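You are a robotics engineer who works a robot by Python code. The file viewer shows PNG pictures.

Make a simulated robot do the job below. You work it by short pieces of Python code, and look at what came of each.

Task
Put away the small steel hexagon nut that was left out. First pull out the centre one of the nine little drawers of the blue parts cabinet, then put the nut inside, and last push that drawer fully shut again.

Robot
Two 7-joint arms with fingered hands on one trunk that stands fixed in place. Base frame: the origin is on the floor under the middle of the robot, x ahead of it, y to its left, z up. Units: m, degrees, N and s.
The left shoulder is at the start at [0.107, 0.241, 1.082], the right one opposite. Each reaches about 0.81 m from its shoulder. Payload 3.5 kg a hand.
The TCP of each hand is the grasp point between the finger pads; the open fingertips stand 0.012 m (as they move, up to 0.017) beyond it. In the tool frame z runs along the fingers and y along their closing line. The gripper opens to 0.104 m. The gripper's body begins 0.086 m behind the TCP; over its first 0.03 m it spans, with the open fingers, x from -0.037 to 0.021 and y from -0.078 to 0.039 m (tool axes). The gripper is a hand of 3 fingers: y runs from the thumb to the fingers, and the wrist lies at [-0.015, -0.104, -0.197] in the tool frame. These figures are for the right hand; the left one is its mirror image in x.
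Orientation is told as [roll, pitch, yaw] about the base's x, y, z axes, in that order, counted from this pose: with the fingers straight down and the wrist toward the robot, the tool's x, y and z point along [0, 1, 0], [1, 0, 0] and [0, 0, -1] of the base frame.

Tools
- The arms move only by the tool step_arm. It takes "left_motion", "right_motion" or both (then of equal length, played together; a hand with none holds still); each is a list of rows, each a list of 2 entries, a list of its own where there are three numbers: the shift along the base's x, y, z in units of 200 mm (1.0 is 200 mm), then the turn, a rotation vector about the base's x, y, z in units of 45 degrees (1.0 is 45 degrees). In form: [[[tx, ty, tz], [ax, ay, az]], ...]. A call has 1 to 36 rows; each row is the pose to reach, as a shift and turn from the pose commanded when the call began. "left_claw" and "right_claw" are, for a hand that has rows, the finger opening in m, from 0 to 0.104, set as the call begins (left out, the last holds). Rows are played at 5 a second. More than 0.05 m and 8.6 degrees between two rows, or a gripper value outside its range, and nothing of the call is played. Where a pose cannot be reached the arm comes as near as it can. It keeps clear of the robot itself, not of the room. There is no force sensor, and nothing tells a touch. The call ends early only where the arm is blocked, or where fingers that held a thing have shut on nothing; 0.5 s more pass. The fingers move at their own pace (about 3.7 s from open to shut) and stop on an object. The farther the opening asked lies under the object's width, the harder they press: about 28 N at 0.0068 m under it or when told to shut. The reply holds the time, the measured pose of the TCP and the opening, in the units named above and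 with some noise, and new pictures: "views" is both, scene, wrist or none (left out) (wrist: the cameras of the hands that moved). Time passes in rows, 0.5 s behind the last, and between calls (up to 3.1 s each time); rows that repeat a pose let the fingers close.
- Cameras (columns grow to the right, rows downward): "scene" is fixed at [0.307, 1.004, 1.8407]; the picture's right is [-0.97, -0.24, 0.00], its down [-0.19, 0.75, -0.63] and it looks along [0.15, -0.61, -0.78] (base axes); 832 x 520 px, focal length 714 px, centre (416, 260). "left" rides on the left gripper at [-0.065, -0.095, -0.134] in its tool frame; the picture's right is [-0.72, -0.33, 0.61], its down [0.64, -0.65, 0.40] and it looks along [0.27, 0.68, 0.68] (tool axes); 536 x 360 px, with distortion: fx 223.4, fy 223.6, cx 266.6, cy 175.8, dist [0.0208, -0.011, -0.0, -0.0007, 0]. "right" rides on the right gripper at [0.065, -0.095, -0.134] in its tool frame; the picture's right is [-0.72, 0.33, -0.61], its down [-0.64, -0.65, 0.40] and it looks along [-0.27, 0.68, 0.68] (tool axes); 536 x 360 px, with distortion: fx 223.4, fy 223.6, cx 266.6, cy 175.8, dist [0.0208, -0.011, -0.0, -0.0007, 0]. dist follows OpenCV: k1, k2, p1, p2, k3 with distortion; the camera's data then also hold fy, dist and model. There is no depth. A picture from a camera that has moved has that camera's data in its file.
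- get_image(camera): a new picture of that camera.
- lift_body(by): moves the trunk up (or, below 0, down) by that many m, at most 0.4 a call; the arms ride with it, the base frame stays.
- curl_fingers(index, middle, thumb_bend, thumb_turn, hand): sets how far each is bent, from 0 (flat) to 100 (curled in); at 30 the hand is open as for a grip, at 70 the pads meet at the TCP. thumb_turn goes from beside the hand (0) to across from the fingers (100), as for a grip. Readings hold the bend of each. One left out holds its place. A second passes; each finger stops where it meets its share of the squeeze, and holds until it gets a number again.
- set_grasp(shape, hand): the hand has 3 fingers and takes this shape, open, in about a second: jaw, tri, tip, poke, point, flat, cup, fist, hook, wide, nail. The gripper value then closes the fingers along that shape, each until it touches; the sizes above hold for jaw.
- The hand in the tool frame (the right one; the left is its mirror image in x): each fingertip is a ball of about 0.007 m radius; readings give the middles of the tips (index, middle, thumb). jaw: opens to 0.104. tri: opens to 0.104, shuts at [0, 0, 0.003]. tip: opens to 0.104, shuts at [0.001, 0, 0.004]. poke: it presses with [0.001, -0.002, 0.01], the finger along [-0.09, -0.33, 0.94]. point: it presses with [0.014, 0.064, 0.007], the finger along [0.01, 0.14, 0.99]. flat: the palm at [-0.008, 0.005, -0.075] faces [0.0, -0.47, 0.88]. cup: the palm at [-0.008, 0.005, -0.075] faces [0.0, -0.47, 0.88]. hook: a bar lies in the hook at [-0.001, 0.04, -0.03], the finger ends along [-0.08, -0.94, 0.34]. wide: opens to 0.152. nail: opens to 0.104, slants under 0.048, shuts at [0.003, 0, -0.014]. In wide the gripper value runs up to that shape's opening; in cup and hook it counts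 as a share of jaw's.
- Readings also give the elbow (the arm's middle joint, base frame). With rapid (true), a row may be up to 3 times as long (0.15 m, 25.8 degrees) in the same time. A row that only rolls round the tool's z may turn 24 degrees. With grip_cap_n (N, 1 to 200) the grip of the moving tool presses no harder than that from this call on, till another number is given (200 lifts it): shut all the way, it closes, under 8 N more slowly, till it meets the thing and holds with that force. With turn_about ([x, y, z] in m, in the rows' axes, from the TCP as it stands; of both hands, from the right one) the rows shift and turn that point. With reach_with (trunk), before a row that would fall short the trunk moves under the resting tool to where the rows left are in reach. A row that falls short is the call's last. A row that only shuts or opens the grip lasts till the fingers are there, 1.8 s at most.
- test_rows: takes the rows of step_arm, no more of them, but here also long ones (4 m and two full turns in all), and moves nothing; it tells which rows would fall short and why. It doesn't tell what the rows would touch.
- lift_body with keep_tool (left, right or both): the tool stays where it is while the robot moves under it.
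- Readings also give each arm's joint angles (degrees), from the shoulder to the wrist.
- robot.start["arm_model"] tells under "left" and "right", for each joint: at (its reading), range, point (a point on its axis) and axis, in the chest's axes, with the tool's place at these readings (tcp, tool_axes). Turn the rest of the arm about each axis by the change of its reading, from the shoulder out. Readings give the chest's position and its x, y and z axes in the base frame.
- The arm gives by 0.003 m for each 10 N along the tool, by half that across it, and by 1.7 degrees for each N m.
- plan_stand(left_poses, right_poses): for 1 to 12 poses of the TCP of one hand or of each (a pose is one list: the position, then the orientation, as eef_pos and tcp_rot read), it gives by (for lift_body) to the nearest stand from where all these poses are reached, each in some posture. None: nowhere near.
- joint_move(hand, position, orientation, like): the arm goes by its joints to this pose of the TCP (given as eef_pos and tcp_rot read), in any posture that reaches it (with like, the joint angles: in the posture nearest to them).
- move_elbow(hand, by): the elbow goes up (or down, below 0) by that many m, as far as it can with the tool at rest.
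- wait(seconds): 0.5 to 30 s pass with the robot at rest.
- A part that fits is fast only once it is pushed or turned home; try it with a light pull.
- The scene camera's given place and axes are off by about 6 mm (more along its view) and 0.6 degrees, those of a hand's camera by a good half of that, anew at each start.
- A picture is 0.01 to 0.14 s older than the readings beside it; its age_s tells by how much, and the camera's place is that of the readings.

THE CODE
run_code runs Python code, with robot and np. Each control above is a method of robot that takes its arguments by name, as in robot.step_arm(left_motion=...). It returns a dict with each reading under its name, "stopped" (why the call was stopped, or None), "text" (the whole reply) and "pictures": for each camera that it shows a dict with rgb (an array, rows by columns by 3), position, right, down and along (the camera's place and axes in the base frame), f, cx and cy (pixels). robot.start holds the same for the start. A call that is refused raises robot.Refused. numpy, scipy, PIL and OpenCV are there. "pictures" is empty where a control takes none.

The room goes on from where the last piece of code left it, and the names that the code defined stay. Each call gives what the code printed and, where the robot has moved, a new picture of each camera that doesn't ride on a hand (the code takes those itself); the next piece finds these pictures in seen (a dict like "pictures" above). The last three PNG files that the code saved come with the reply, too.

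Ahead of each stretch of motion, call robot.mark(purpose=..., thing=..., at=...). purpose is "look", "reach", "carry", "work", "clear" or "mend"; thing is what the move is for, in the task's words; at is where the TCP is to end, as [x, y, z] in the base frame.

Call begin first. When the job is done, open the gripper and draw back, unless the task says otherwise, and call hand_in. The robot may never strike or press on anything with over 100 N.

Request:
begin()

```text
The code runs in /workdir/runs/start0.
clock: 0.0
left_eef_pos: [0.3771, 0.425, 1.1218]
left_tcp_rot: [-0.1, 0.0, 0.1]
left_grip_width: 0.1036
left_shape: jaw
left_bend: [30.0, 30.0, 30.0, 97.0]
left_fingertips: [[-0.0068, 0.0579, 0.0025], [0.0112, 0.0595, 0.004], [0.0002, -0.0597, 0.0017]]
left_joint angles: [55.4, 127.4, -13.5, 116.9, 121.9, -68.1, 14.5]
left_elbow: [0.0095, 0.4833, 1.2316]
right_eef_pos: [0.4778, 0.0736, 1.1047]
right_tcp_rot: [0.0, 0.0, 0.0]
right_grip_width: 0.1036
right_shape: jaw
right_bend: [30.0, 30.0, 30.0, 97.0]
right_fingertips: [[0.0056, 0.0575, 0.0031], [-0.0109, 0.0589, 0.0033], [0.0004, -0.0593, 0.0025]]
right_joint angles: [135.6, 0.6, -81.0, 88.4, -95.7, 98.8, -93.1]
right_elbow: [0.3623, -0.2162, 1.2434]
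trunk travel left (down, up): [-0.181, 0.573]
chest position: [0.0872, 0.0012, 1.0871]
chest axes: [[0.9702, -0.0002, -0.2425], [0.0002, 1.0, 0.0], [0.2425, -0.0001, 0.9702]]
at 0 s; pictures: scene
```

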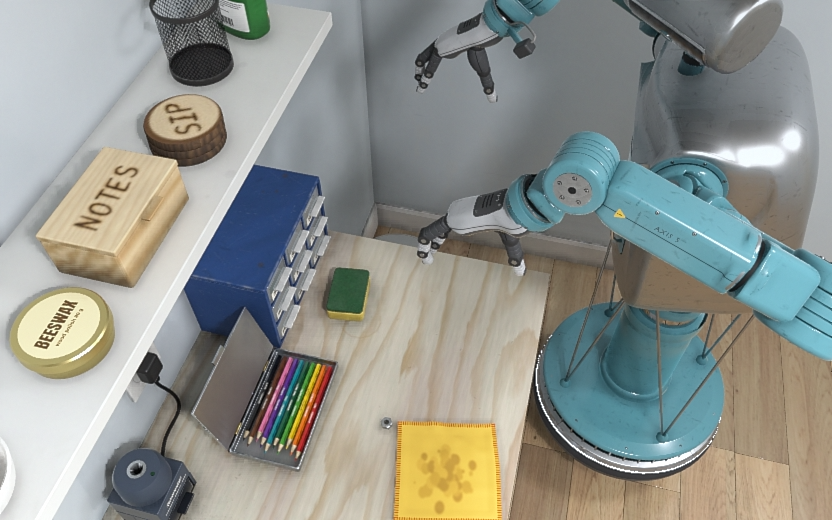

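```python
from PIL import Image
import cv2, json
print(robot.start.keys())
print(robot.start['arm_model'])
pics={}
for c in ['scene','left','right']:
    r=robot.get_image(camera=c)
    p=r['pictures'][c]
    pics[c]=p
    print(c,{k:v for k,v in p.items() if k!='rgb'})
    Image.fromarray(p['rgb']).resize((p['rgb'].shape[1]*2,p['rgb'].shape[0]*2),Image.LANCZOS).save(c+'.png')
print(r['text'])
```

```text
dict_keys(['stopped', 'text', 'clock', 'left_eef_pos', 'left_tcp_rot', 'left_grip_width', 'left_shape', 'left_bend', 'left_fingertips', 'left_joint angles', 'left_elbow', 'right_eef_pos', 'right_tcp_rot', 'right_grip_width', 'right_shape', 'right_bend', 'right_fingertips', 'right_joint angles', 'right_elbow', 'trunk travel left (down, up)', 'chest position', 'chest axes', 'pictures', 'arm_model'])
{'left': {'at': [55.41, 127.41, -13.48, 116.86, 121.94, -68.13, 14.49], 'range': [[-66.0, 170.0], [-23.0, 147.0], [-147.0, 147.0], [2.0, 144.0], [-164.0, 164.0], [-115.0, 115.0], [-172.0, 172.0]], 'point': [[0.02, 0.1735, 0.0], [0.02, 0.2405, 0.0], [-0.0252, 0.3124, 0.0312], [-0.1106, 0.4842, 0.124], [-0.0381, 0.4856, 0.1833], [0.1236, 0.4416, 0.2712], [0.1664, 0.4415, 0.2366]], 'axis': [[0.0, -1.0, 0.0], [0.5677, 0.0, 0.8232], [0.5001, -0.7943, -0.3449], [0.5036, 0.5908, -0.6304], [-0.8544, 0.2327, -0.4646], [-0.158, -0.9681, -0.1942], [-0.7776, 0.0008, 0.6288]], 'slides': [False, False, False, False, False, False, False], 'tcp': [0.2728, 0.4263, 0.1052], 'tool_axes': [[0.0007, 1.0, -0.0003], [0.9701, -0.0006, 0.2426], [0.2426, -0.0005, -0.9701]]}, 'right': {'at': [135.6, 0.64, -80.98, 88.38, -95.73, 98.76, -93.1], 'range': [[-66.0, 170.0], [-23.0, 147.0], [-147.0, 147.0], [2.0, 144.0], [-164.0, 164.0], [-115.0, 115.0], [-172.0, 172.0]], 'point': [[0.02, -0.1735, 0.0], [0.02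, -0.2405, 0.0], [0.0833, -0.2415, 0.0646], [0.228, -0.2155, 0.2189], [0.2407, -0.1287, 0.2516], [0.2247, 0.0581, 0.2776], [0.2674, 0.0581, 0.243]], 'axis': [[0.0, -1.0, 0.0], [0.7145, 0.0, -0.6996], [0.6996, -0.0112, 0.7145], [-0.7069, -0.1567, 0.6897], [-0.0844, 0.9869, 0.1378], [-0.6282, 0.0547, -0.7761], [0.7773, -0.0001, -0.6292]], 'slides': [False, False, False, False, False, False, False], 'tcp': [0.3738, 0.0732, 0.1116], 'tool_axes': [[0.0005, 1.0, 0.0004], [0.9702, -0.0006, 0.2421], [0.2421, 0.0003, -0.9702]]}}
scene {'position': array([0.307 , 1.004 , 1.8407]), 'right': array([-0.9703, -0.2419,  0.    ]), 'down': array([-0.188 ,  0.754 , -0.6294]), 'along': array([ 0.1522, -0.6107, -0.7771]), 'f': 714.3, 'cx': 416.0, 'cy': 260.0, 'age_s': 0.019}
left {'position': array([0.2826, 0.3625, 1.2566]), 'right': array([-0.3273, -0.7186, -0.6136]), 'down': array([-0.6524,  0.6416, -0.4033]), 'along': array([ 0.6835,  0.2684, -0.6788]), 'f': 223.4, 'cx': 266.6, 'cy': 175.8, 'fy': 223.6, 'dist': array([ 0.0208, -0.011 , -0.    , -0.0007,  0.    ]), 'model': 'radial', 'age_s': 0.021}
right {'position': array([0.3818, 0.1379, 1.2393]), 'right': array([ 0.3261, -0.7204,  0.6121]), 'down': array([-0.6544, -0.6393, -0.4038]), 'along': array([ 0.6822, -0.2689, -0.6799]), 'f': 223.4, 'cx': 266.6, 'cy': 175.8, 'fy': 223.6, 'dist': array([ 0.0208, -0.011 , -0.    , -0.0007,  0.    ]), 'model': 'radial', 'age_s': 0.029}
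taken
at 0 s; pictures: scene.png, left.png, right.png
```

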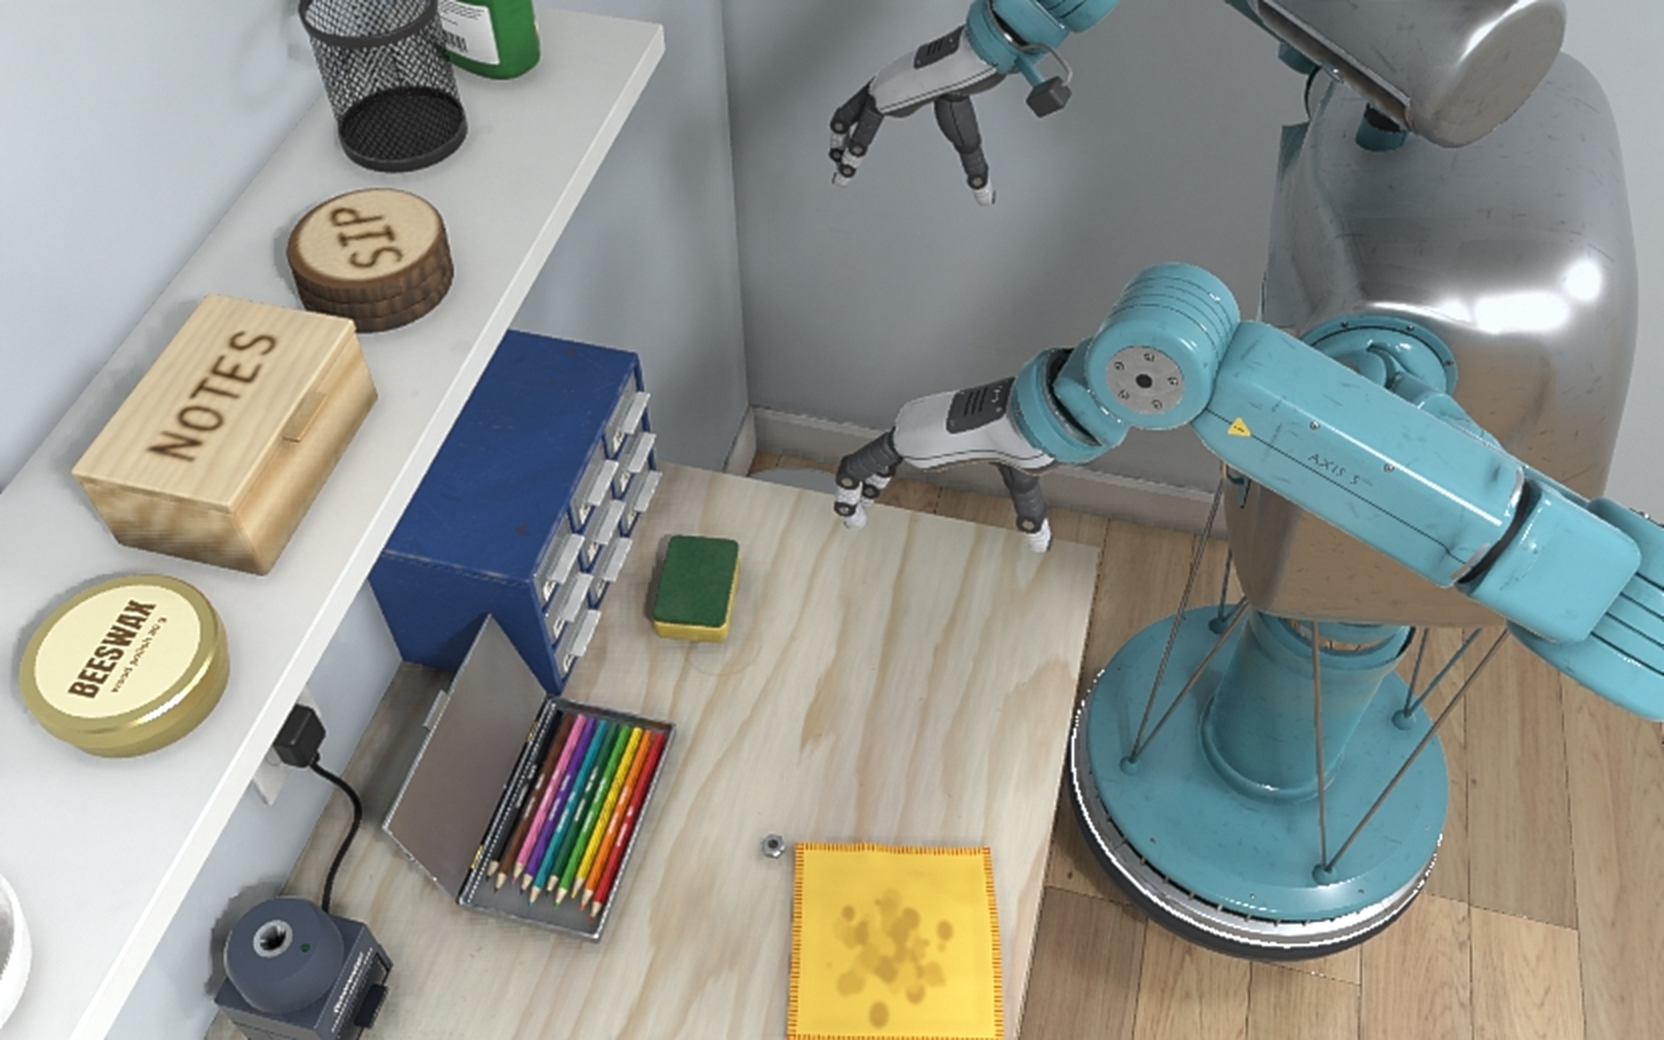

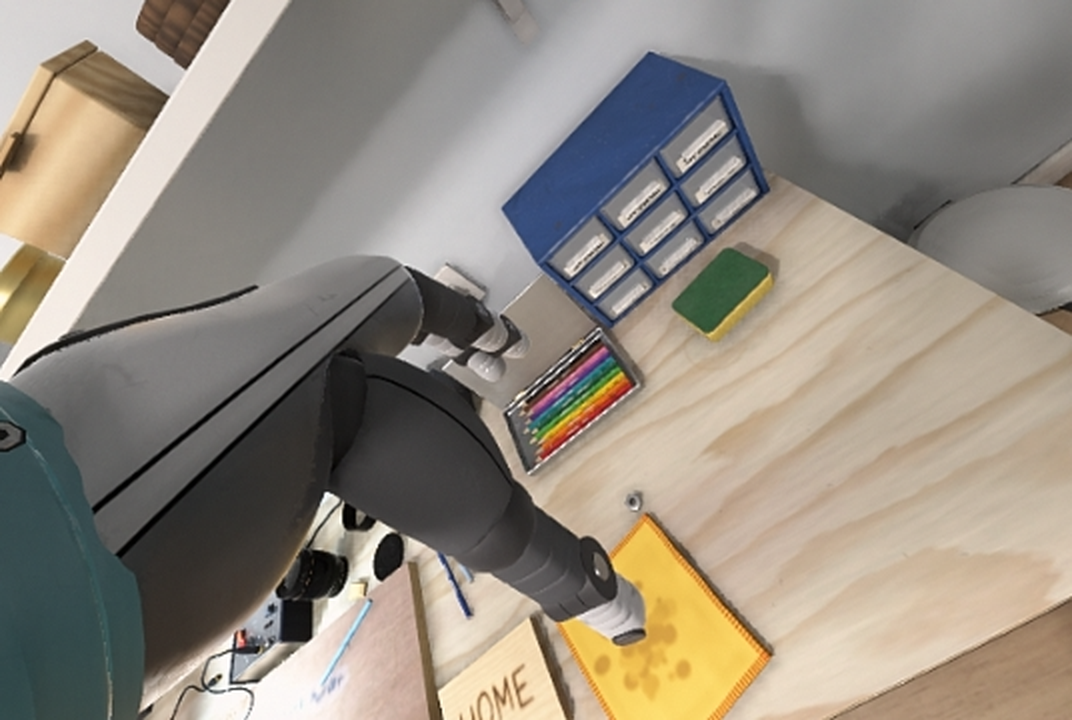

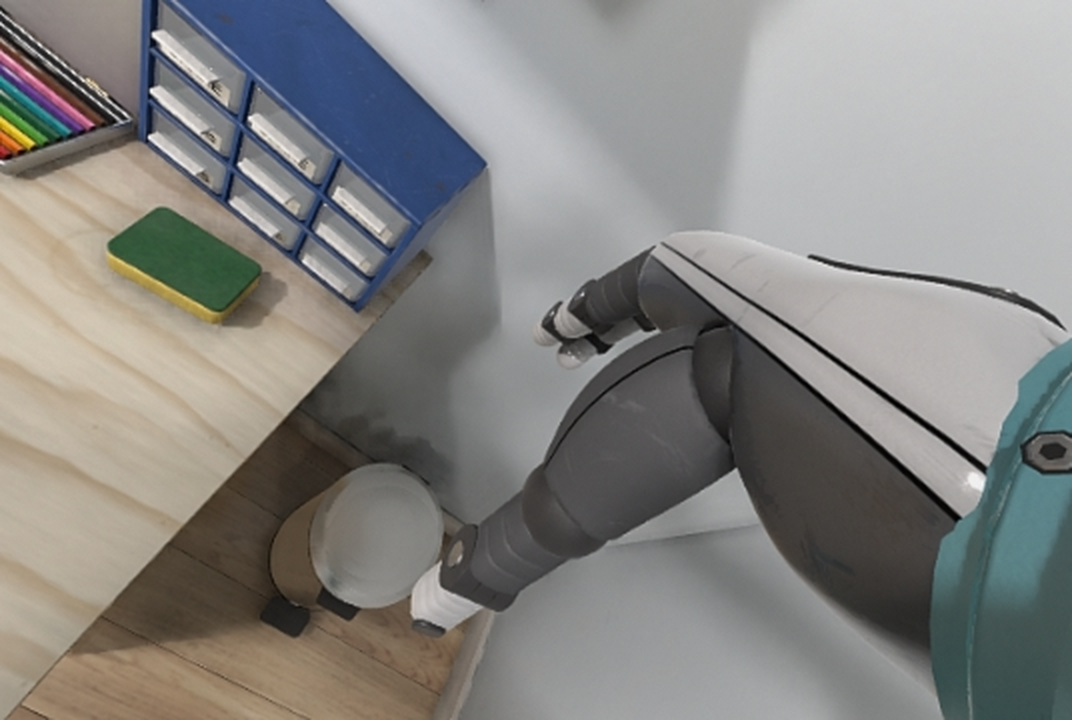

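```python
def crop(p,x0,y0,x1,y1,s,name,grid=True):
    im=Image.fromarray(p['rgb'][y0:y1,x0:x1]).resize(((x1-x0)*s,(y1-y0)*s),Image.BICUBIC)
    a=np.array(im)
    if grid:
        for x in range((x0+9)//10*10,x1,10):
            X=int((x-x0+0.5)*s)
            cv2.line(a,(X,0),(X,8),(255,0,0),1)
            if x%20==0 or s>=8: cv2.putText(a,str(x),(X-12,20),cv2.FONT_HERSHEY_SIMPLEX,0.4,(255,0,0),1)
        for y in range((y0+9)//10*10,y1,10):
            Y=int((y-y0+0.5)*s)
            cv2.line(a,(0,Y),(8,Y),(255,0,0),1)
            if y%20==0 or s>=8: cv2.putText(a,str(y),(10,Y+4),cv2.FONT_HERSHEY_SIMPLEX,0.4,(255,0,0),1)
    Image.fromarray(a).save(name)
def avg(c,n=6):
    L=[robot.get_image(camera=c)['pictures'][c] for i in range(n)]
    p=dict(L[0]); p['rgb']=np.clip(np.mean([l['rgb'].astype(float) for l in L],0)+.5,0,255).astype(np.uint8)
    for k in ['position','right','down','along']: p[k]=np.mean([l[k] for l in L],0)
    return p
pics={c:avg(c) for c in ['scene','left','right']}
print(robot.get_image(camera='scene')['text'])
crop(pics['scene'],230,155,380,365,6,'a.png')
crop(pics['left'],240,15,400,185,7,'b.png')
crop(pics['right'],50,0,255,170,7,'c.png')
```

```text
taken
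at 0 s; pictures: a.png, b.png, c.png
```

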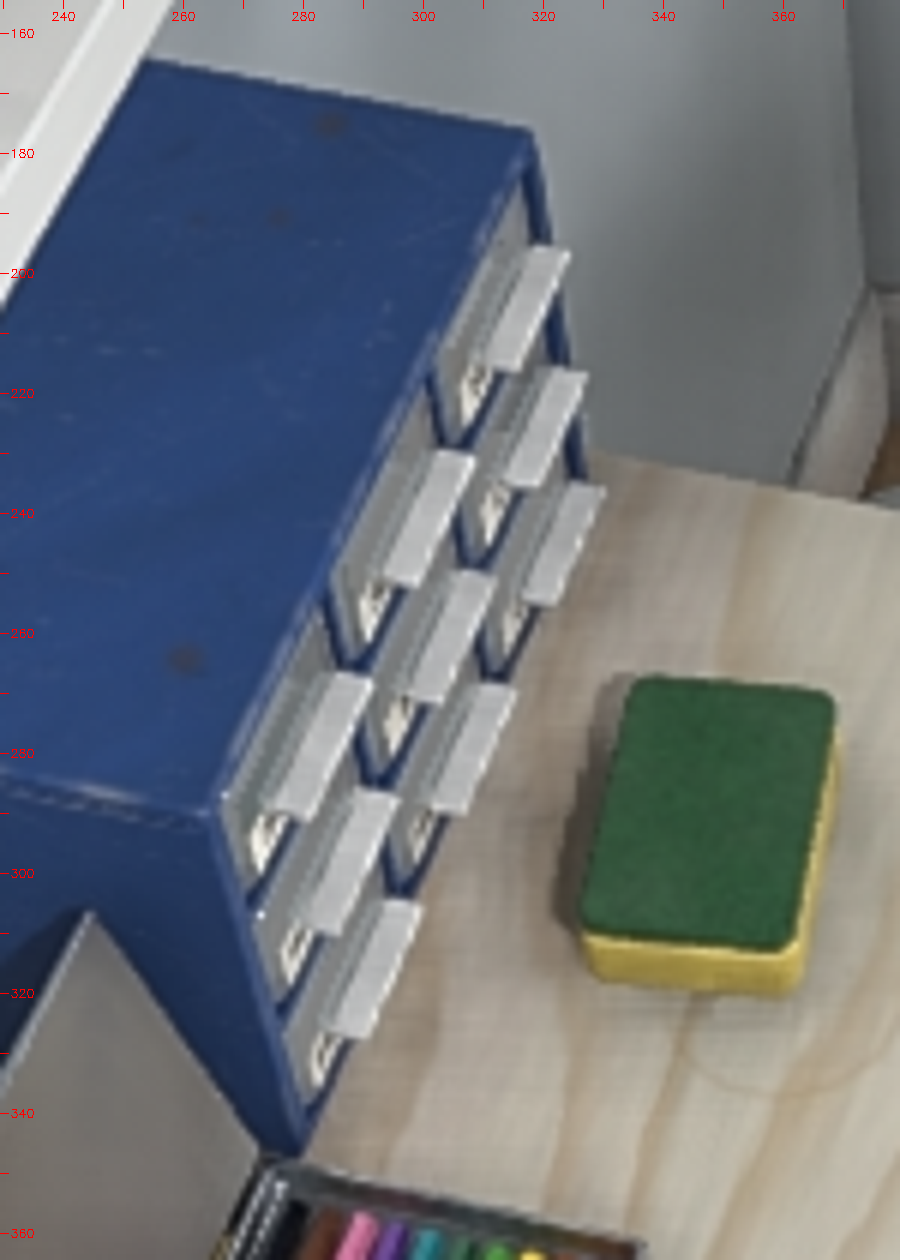

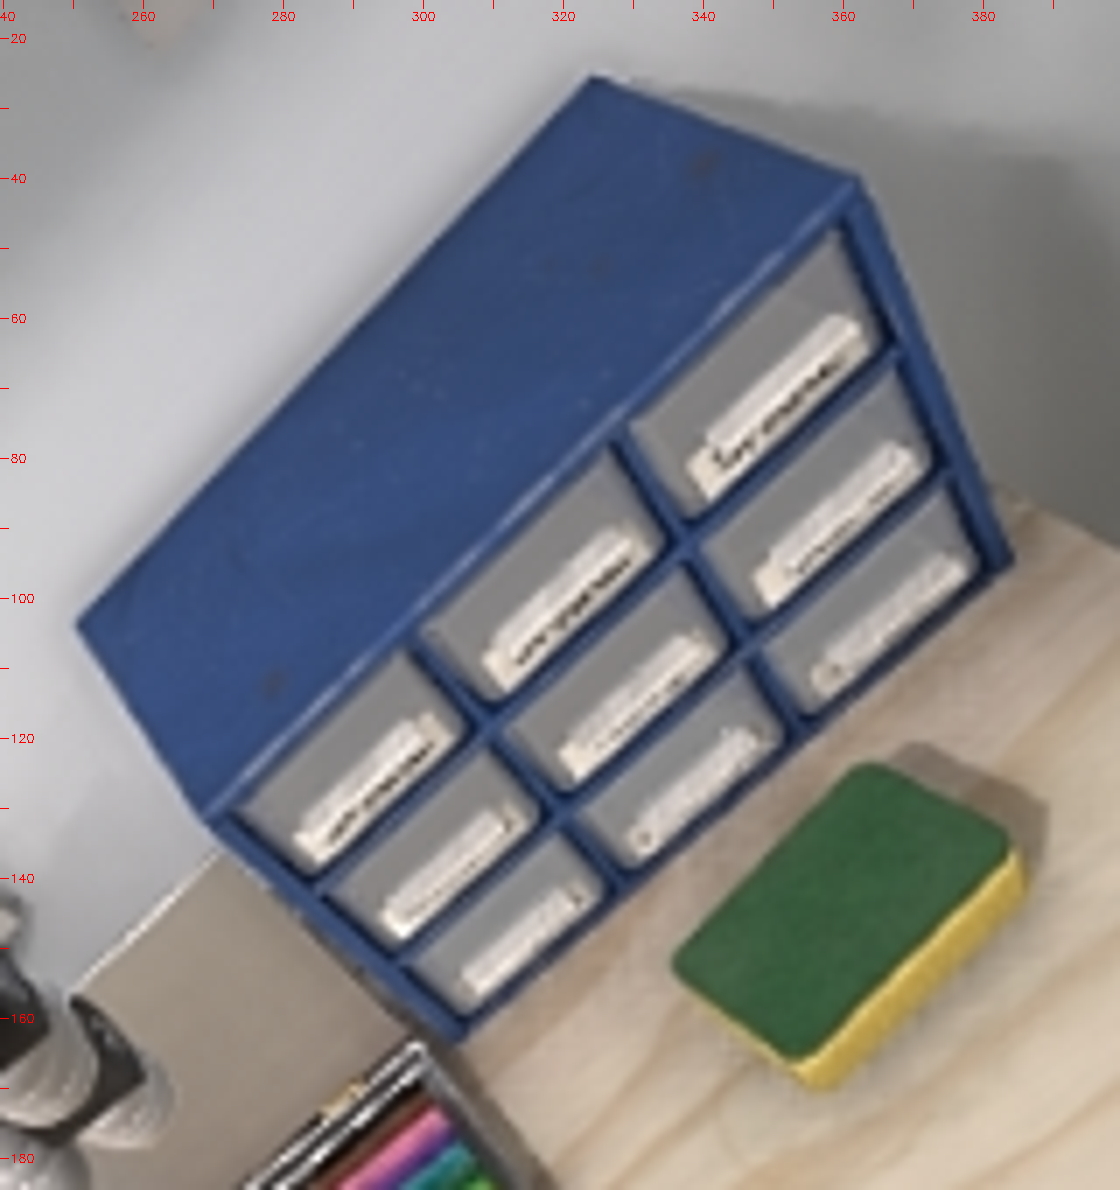

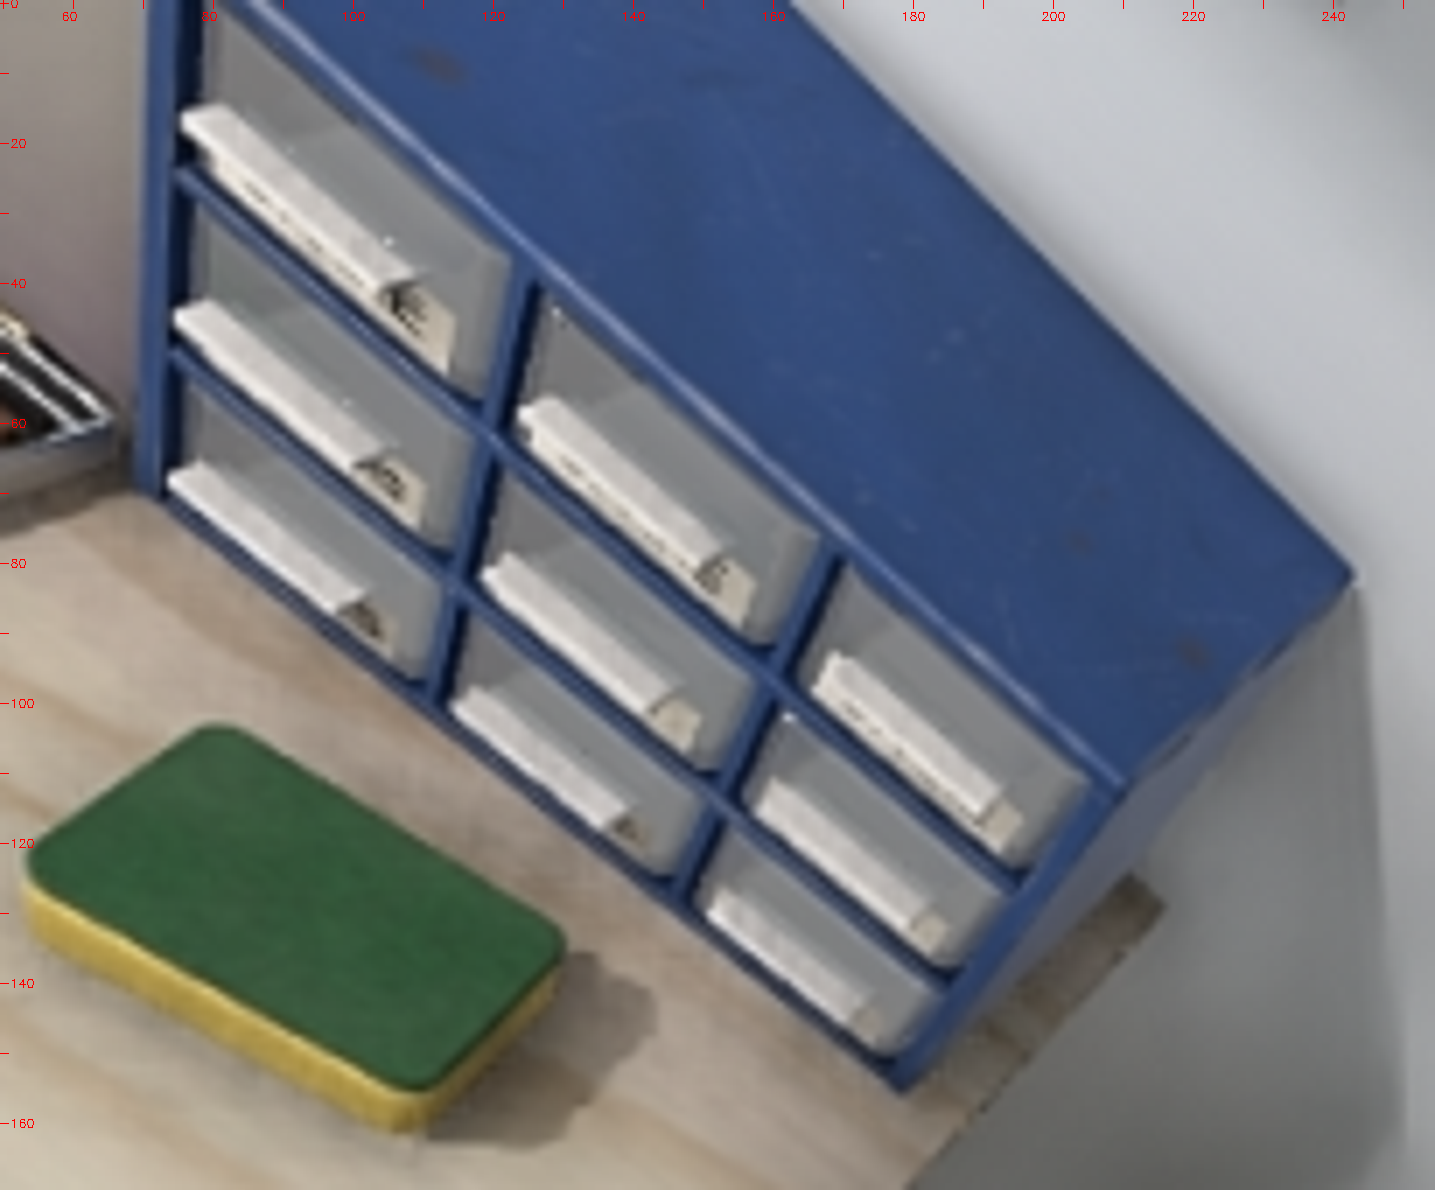

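```python
from scipy.spatial.transform import Rotation as Rot
from scipy.optimize import least_squares
np.set_printoptions(precision=4,suppress=True)
def Kd(p):
    K=np.array([[p['f'],0,p['cx']],[0,p.get('fy',p['f']),p['cy']],[0,0,1.]])
    return K,np.array(p.get('dist',np.zeros(5)),float)
def Rc(p):
    M=np.array([p['right'],p['down'],p['along']]).T
    U,S,V=np.linalg.svd(M); return U@V
def ray(p,uv):
    K,d=Kd(p)
    n=cv2.undistortPoints(np.array([[uv]],float),K,d)[0,0]
    v=Rc(p)@np.array([n[0],n[1],1]); return np.array(p['position']),v/np.linalg.norm(v)
def proj(p,X):
    X=np.atleast_2d(np.array(X,float)); K,d=Kd(p)
    Y=(X-p['position'])@Rc(p)
    return cv2.projectPoints(Y,np.zeros(3),np.zeros(3),K,d)[0][:,0]
def tri(obs):
    A=np.zeros((3,3));b=np.zeros(3)
    for p,uv in obs:
        o,v=ray(p,uv); M=np.eye(3)-np.outer(v,v);A+=M;b+=M@o
    X=np.linalg.solve(A,b)
    return X,[np.round(proj(p,X)[0]-uv,1) for p,uv in obs]
def onz(p,uv,z):
    o,v=ray(p,uv); return o+v*(z-o[2])/v[2]
S,L,Rr=pics['scene'],pics['left'],pics['right']
cs=lambda X,Y:(S,np.array([230+X/6-.5,155+Y/6-.5]))
cl=lambda X,Y:(L,np.array([240+X/7-.5,15+Y/7-.5]))
cr=lambda X,Y:(Rr,np.array([50+X/7-.5,0+Y/7-.5]))
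O={'tfr':[cs(531,130),cl(860,178),cr(1125,788)],
'tfl':[cs(211,820),cl(200,820)],
'bfl':[cs(300,1158),cl(462,1043),cr(135,490)],
'bfr':[cl(1017,562),cr(903,1095)],
'tbr':[cl(595,74),cr(1355,573)],
'spot1':[cs(185,660),cl(273,685),cr(437,67)],
'spot2':[cs(331,125),cl(705,165),cr(1193,655)],
'h_fr':[cs(495,573),cl(706,648),cr(648,706)],
'h_fl':[cs(444,703),cl(585,752),cr(483,571)],
'nut':[(S,np.array([386,422.5])),(L,np.array([316.5,250]))],
}
for k,o in O.items(): print(k,*tri(o))
crop(S,366,402,416,446,20,'a.png')
crop(L,296,232,346,276,20,'b.png')
crop(S,280,215,340,300,14,'c.png')
```

```text
tfr [0.6901 0.1749 0.9579] [array([0.3, 3. ]), array([ 0.7, -3.1]), array([ 0.1, -0.2])]
tfl [0.6882 0.4291 0.9577] [array([0.8, 1.8]), array([-0.2, -1.4])]
bfl [0.69   0.427  0.7915] [array([1.3, 1.8]), array([-0.3, -1.2]), array([ 0.3, -0.1])]
bfr [0.6965 0.1741 0.783 ] [array([-0.3, -0.2]), array([-0.2,  0.4])]
tbr [0.8432 0.1756 0.951 ] [array([-0.4, -0.4]), array([-0.3,  0.5])]
spot1 [0.7136 0.3835 0.9578] [array([0.8, 2.7]), array([ 0.2, -2.1]), array([-0.3, -0.6])]
spot2 [0.7471 0.1879 0.9589] [array([0.2, 3. ]), array([ 0.6, -2.8]), array([ 0.1, -0.3])]
h_fr [0.6735 0.2772 0.881 ] [array([0.9, 2.6]), array([-0.2, -2.4]), array([-0.3,  0.2])]
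h_fl [0.6733 0.3246 0.8805] [array([0.3, 1.9]), array([ 0.4, -1.9]), array([-0.8, -0.3])]
nut [0.4759 0.5177 0.796 ] [array([0.9, 0.6]), array([-0.3, -0.8])]
at 0 s; pictures: a.png, b.png, c.png
```

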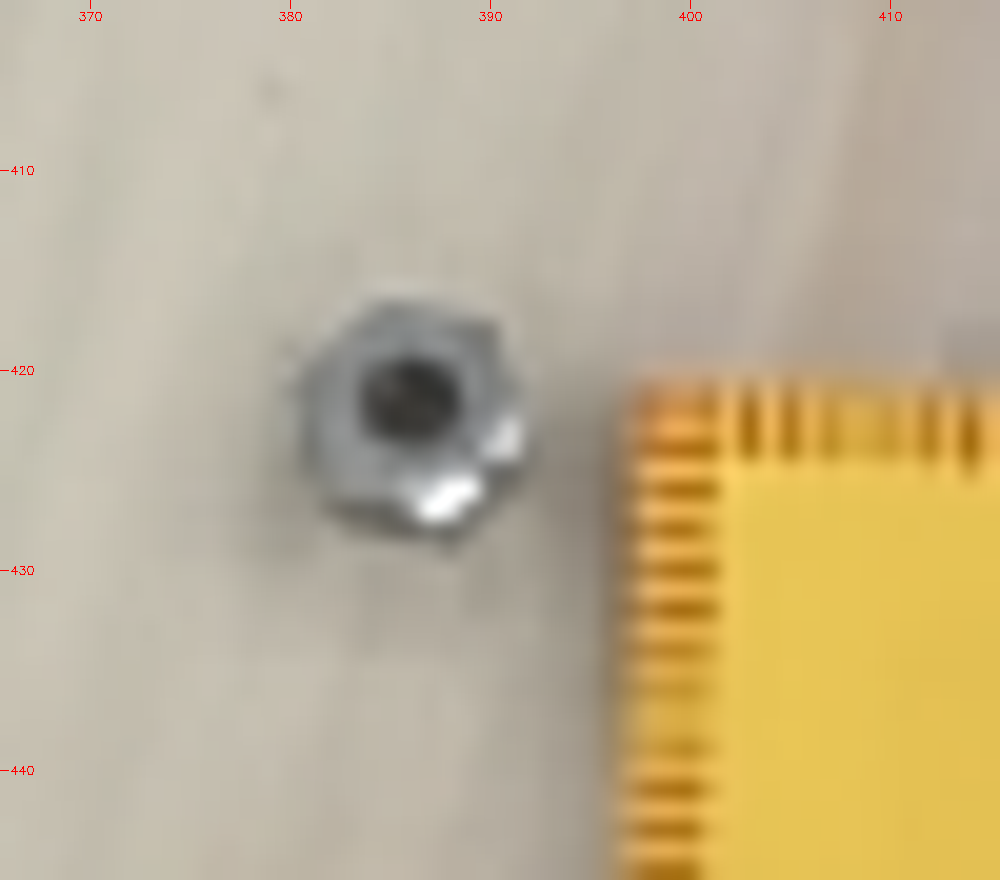

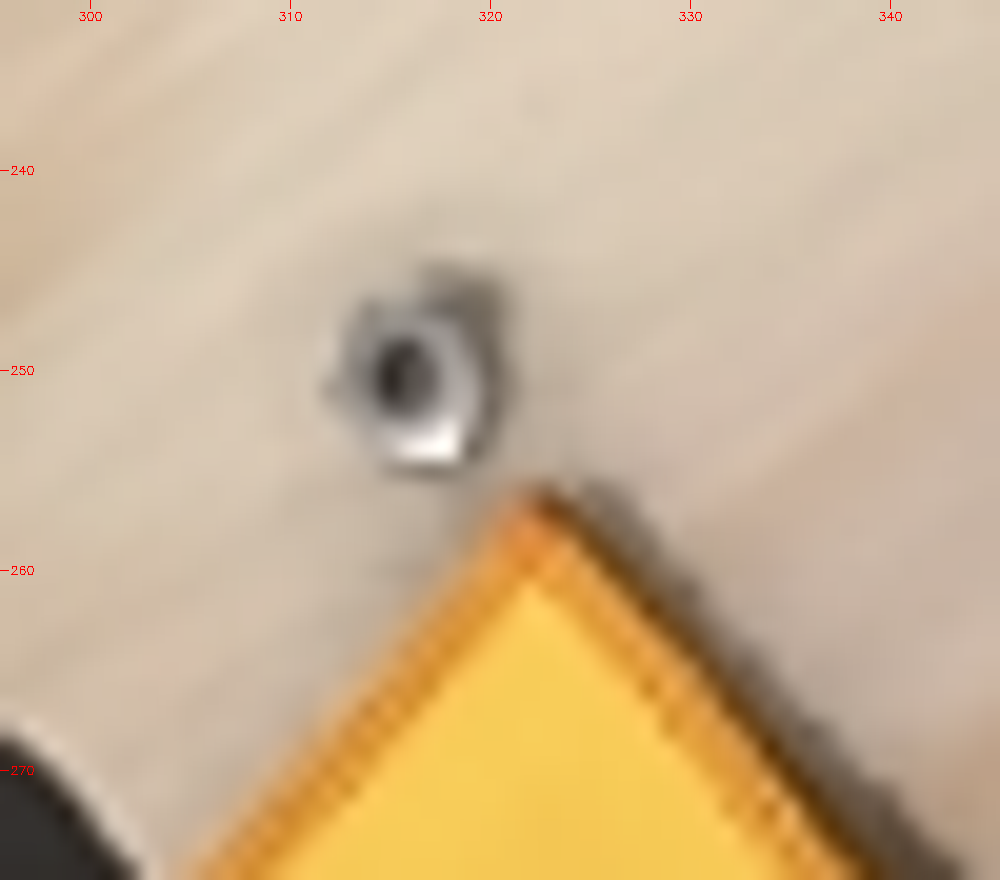

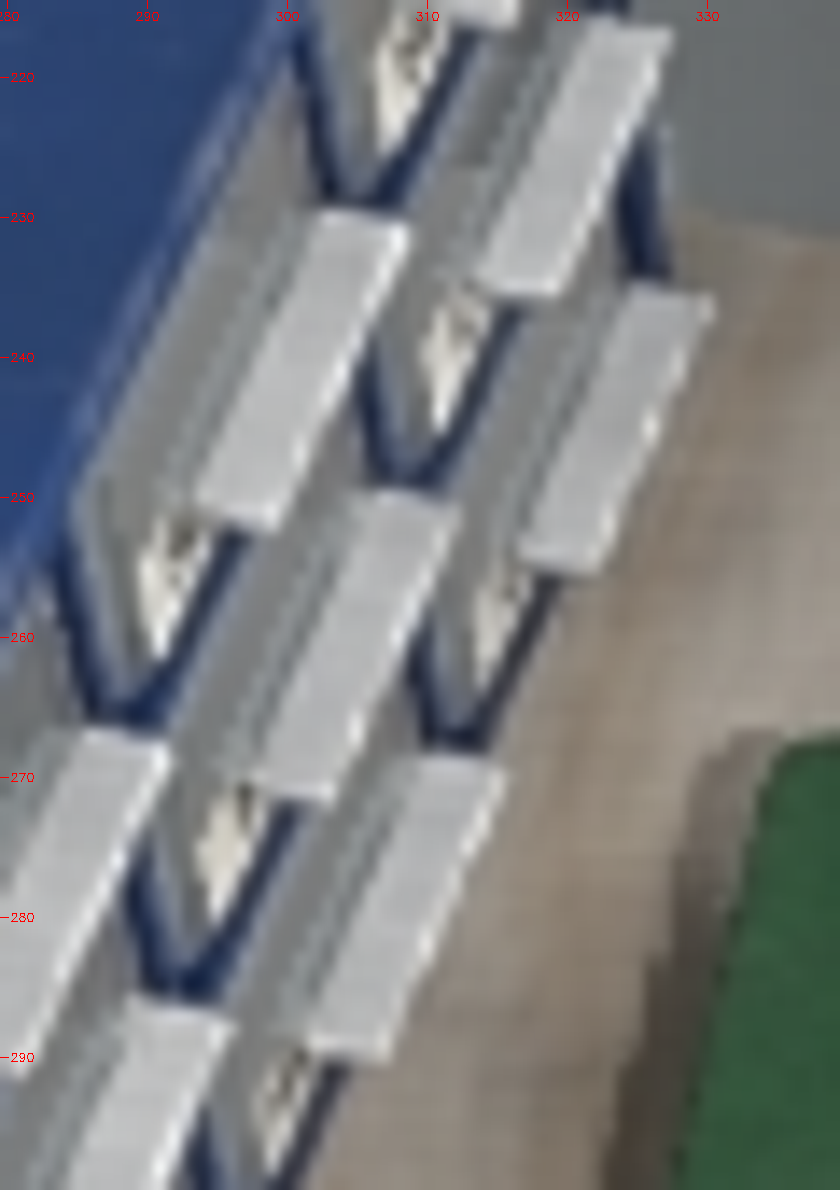

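```python
def plane(p,a,b):
    o,v=ray(p,a);_,w=ray(p,b);n=np.cross(v,w);n/=np.linalg.norm(n);return n,n@o
n1,d1=plane(S,(332,12),(33,520)); n2,d2=plane(L,(117,0),(0,180))
for y in [0.1,0.3,0.5,0.7]:
    print('shelf top edge',np.linalg.solve(np.array([n1,n2,[0,1,0]]),[d1,d2,y]))
zt=0.787
for nm,uv in dict(tablecorner=(549,273),tableedge=(508,520),cloth1=(397,421),cloth2=(495,423),case1=(337,362),case2=(298,470),case3=(278,349)).items(): print(nm,onz(S,uv,zt))
print('sponge',tri([cs(583,930),cl(672,968),cr(215,722)]),tri([cs(795,950),cl(800,1062),cr(25,862)]),tri([cs(835,692),cl(1012,845),cr(420,1092)]))
print('lid',tri([(S,np.array([193,414])),(L,np.array([222,183]))]))
R0=np.array([[0,1,0],[1,0,0],[0,0,-1.]]).T
def Rtool(rpy): return Rot.from_euler('xyz',rpy,degrees=True).as_matrix()@R0
cmd={'p':np.array(robot.start['left_eef_pos']),'R':Rot.from_euler('xyz',[0,0,0],degrees=True)}
def mkrows(poses):
    return [[list(map(float,(np.array(p)-cmd['p'])/0.2)),list(map(float,(R*cmd['R'].inv()).as_rotvec(degrees=True)/45))] for p,R in poses]
E=lambda r,p,y:Rot.from_euler('xyz',[r,p,y],degrees=True)
def line(p1,R1,n,p0=None,Rs=None,ease=True):
    p0=cmd['p'] if p0 is None else np.array(p0); Rs=cmd['R'] if Rs is None else Rs
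    rv=(R1*Rs.inv()).as_rotvec(); out=[]
    for i in range(1,n+1):
        t=i/n
        s=(0.5-0.5*np.cos(np.pi*t)) if ease else t
        out.append((p0+(np.array(p1)-p0)*s,Rot.from_rotvec(rv*s)*Rs))
    return out
print(Rtool([0,-66,0]))
r=robot.test_rows(left_motion=mkrows(line([0.62,0.301,0.885],E(0,-66,0),16)+[([0.675,0.301,0.878],E(0,-66,0)),([0.59,0.301,0.878],E(0,-66,0)),([0.565,0.301,0.885],E(0,-66,0))]))
print(r)
```

```text
shelf top edge [0.6488 0.1    1.2646]
shelf top edge [0.6489 0.3    1.2662]
shelf top edge [0.6489 0.5    1.2679]
shelf top edge [0.6489 0.7    1.2695]
tablecorner [0.2644 0.1461 0.787 ]
tableedge [0.2639 0.6192 0.787 ]
cloth1 [0.4626 0.506  0.787 ]
cloth2 [0.3093 0.4714 0.787 ]
case1 [0.5898 0.4251 0.787 ]
case2 [0.5887 0.6217 0.787 ]
case3 [0.6965 0.4251 0.787 ]
sponge (array([0.6292, 0.3501, 0.8203]), [array([0.4, 1.5]), array([ 0. , -1.6]), array([-0.8,  0. ])]) (array([0.5693, 0.3411, 0.8199]), [array([-0.3,  1. ]), array([ 0. , -1.8]), array([-2.2,  0.6])]) (array([0.5814, 0.2525, 0.8229]), [array([0.6, 2.5]), array([ 0.8, -2.8]), array([-1. , -0.5])])
lid (array([0.728 , 0.6254, 0.9101]), [array([0.7, 1.1]), array([-0.1, -0.7])])
[[ 0.      0.4067  0.9135]
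 [ 1.      0.      0.    ]
 [ 0.      0.9135 -0.4067]]
{'stopped': None, 'text': 'every row is in reach\nleft fingertips at the last pose, as now bent (base frame): [[0.592, 0.296, 0.938], [0.593, 0.313, 0.938], [0.543, 0.302, 0.831]]', 'every row is in reach': '', 'left fingertips at the last pose, as now bent (base frame)': [[0.592, 0.296, 0.938], [0.593, 0.313, 0.938], [0.543, 0.302, 0.831]], 'pictures': {}}
at 0 s; pictures: scene
```

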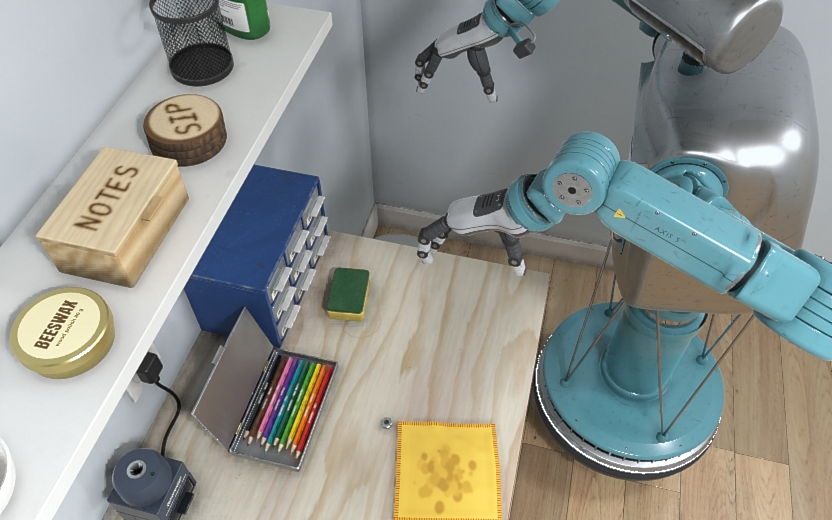

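```python
am=robot.start['arm_model']['left']
cp=np.array(robot.start['chest position']); ca=np.array(robot.start['chest axes']).T
def fk(q,cp=cp,ca=ca):
    Rm=np.eye(3);t=np.zeros(3);pts=[];axs=[]
    for i in range(7):
        a=np.array(am['axis'][i]);a/=np.linalg.norm(a);p=np.array(am['point'][i])
        pts.append(cp+ca@(Rm@p+t));axs.append(ca@Rm@a)
        Ri=Rot.from_rotvec(a*np.radians(q[i]-am['at'][i])).as_matrix()
        t=t+Rm@(p-Ri@p);Rm=Rm@Ri
    return cp+ca@(Rm@np.array(am['tcp'])+t),ca@Rm@np.array(am['tool_axes']).T,np.array(pts),np.array(axs)
lo,hi=np.array(am['range']).T
def ik(p,R,q0,w=1e-4):
    Rt=R.as_matrix()@R0
    def f(q):
        P,M,_,_=fk(q)
        return np.r_[P-p,0.3*Rot.from_matrix(M@Rt.T).as_rotvec(),w*(q-q0)*0.1]
    s=least_squares(f,np.clip(q0,lo+.1,hi-.1),bounds=(lo,hi));return s.x,np.linalg.norm(s.fun[:6])
q=np.array(am['at']);print(fk(q)[:2])
for p,R in line([0.62,0.301,0.885],E(0,-66,0),12)+[([0.675,0.301,0.878],E(0,-66,0)),([0.59,0.301,0.878],E(0,-66,0)),([0.565,0.301,0.885],E(0,-66,0))]:
    q,e=ik(np.array(p),R,q);_,_,pts,ax=fk(q)
    print(np.round(q),round(e,4),'elb',pts[3],'wr',pts[5],'ax6',ax[5])
```

```text
(array([0.3775, 0.4274, 1.123 ]), array([[ 0.0008,  1.    ,  0.0001],
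       [ 1.    , -0.0008, -0.0005],
       [-0.0005,  0.0001, -1.    ]]))
[ 56. 127. -14. 119. 121. -66.  16.] 0.0 elb [0.0091 0.486  1.2326] wr [0.2729 0.438  1.3129] ax6 [-0.2167 -0.9613 -0.17  ]
[ 57. 127. -17. 122. 117. -61.  19.] 0.0 elb [0.0083 0.4888 1.2275] wr [0.274  0.4318 1.2946] ax6 [-0.2445 -0.9454 -0.2156]
[ 58. 126. -21. 128. 109. -52.  25.] 0.0 elb [0.0089 0.4922 1.2219] wr [0.2766 0.422  1.264 ] ax6 [-0.2905 -0.906  -0.3079]
[ 58. 124. -26. 134.  93. -42.  38.] 0.0 elb [0.0171 0.5001 1.2127] wr [0.2816 0.4091 1.2221] ax6 [-0.3634 -0.7918 -0.491 ]
[ 62. 114. -35. 140.  65. -41.  57.] 0.0 elb [0.0423 0.5238 1.1722] wr [0.2904 0.3942 1.1704] ax6 [-0.3985 -0.5518 -0.7326]
[ 65. 105. -48. 143.  33. -43.  75.] 0.0 elb [0.0753 0.5389 1.1324] wr [0.3035 0.3781 1.112 ] ax6 [-0.3306 -0.2568 -0.9082]
[ 61.  96. -57. 141.   2. -47.  92.] 0.0 elb [0.1136 0.5443 1.0972] wr [0.321  0.3621 1.0512] ax6 [-0.1986  0.0274 -0.9797]
[ 55.  86. -61. 136. -21. -51. 102.] 0.0 elb [0.149  0.5405 1.0552] wr [0.3414 0.3471 0.9929] ax6 [-0.0598  0.2013 -0.9778]
[ 51.  76. -63. 128. -38. -54. 108.] 0.0 elb [0.1745 0.529  1.0138] wr [0.3623 0.3343 0.9421] ax6 [ 0.0553  0.3115 -0.9487]
[ 49.  69. -64. 121. -50. -55. 113.] 0.0 elb [0.1914 0.5149 0.9823] wr [0.3805 0.3244 0.9029] ax6 [ 0.1369  0.3979 -0.9072]
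[ 48.  65. -65. 115. -58. -56. 117.] 0.0 elb [0.2015 0.5038 0.9633] wr [0.3929 0.3182 0.8782] ax6 [ 0.183   0.4574 -0.8703]
[ 48.  63. -65. 113. -60. -56. 119.] 0.0 elb [0.2048 0.4996 0.9571] wr [0.3973 0.3161 0.8698] ax6 [ 0.1976  0.4786 -0.8556]
[ 53.  56. -65. 100. -61. -49. 121.] 0.0 elb [0.2368 0.4764 0.9415] wr [0.4523 0.3161 0.8628] ax6 [ 0.193   0.5138 -0.836 ]
[ 45.  67. -67. 118. -62. -60. 120.] 0.0 elb [0.1902 0.5078 0.9639] wr [0.3673 0.3161 0.8628] ax6 [ 0.1956  0.4943 -0.8471]
[ 43.  70. -68. 123. -63. -63. 119.] 0.0 elb [0.1776 0.5162 0.9754] wr [0.3423 0.3161 0.8698] ax6 [ 0.1969  0.4842 -0.8526]
at 0 s; pictures: none, as the robot has not moved
```

```python
_,_,pts,ax=fk(np.array(am['at']))
for s in [0,0.03,0.04,0.05,0.06,-0.03,-0.05]: print(s,proj(S,pts[5]-ax[5]*s))
crop(S,400,120,660,290,5,'a.png')
crop(S,400,0,580,120,7,'b.png')
for h in ['left','right']:
    M=Rtool(robot.start[h+'_tcp_rot']);T=np.array(robot.start[h+'_eef_pos'])+np.array(robot.start[h+'_fingertips'])@M.T
    print(h,proj(S,T),proj(pics[h],T))
crop(L,200,130,340,340,5,'c.png')
```

```text
0 [[578.4639 174.1095]]
0.03 [[570.3059 189.4406]]
0.04 [[567.4835 194.7446]]
0.05 [[564.6071 200.15  ]]
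0.06 [[561.6752 205.6599]]
-0.03 [[586.187  159.5958]]
-0.05 [[591.1111 150.3423]]
left [[429.2911 251.1209]
 [424.906  261.9888]
 [517.4158 271.7723]] [[260.568  167.089 ]
 [248.0111 178.7285]
 [312.7293 298.1452]]
right [[417.317   92.6367]
 [418.8933  86.5263]
 [487.968  101.3451]] [[275.0046 168.1538]
 [287.2223 178.2339]
 [223.5497 295.6831]]
at 0 s; pictures: a.png, b.png, c.png
```

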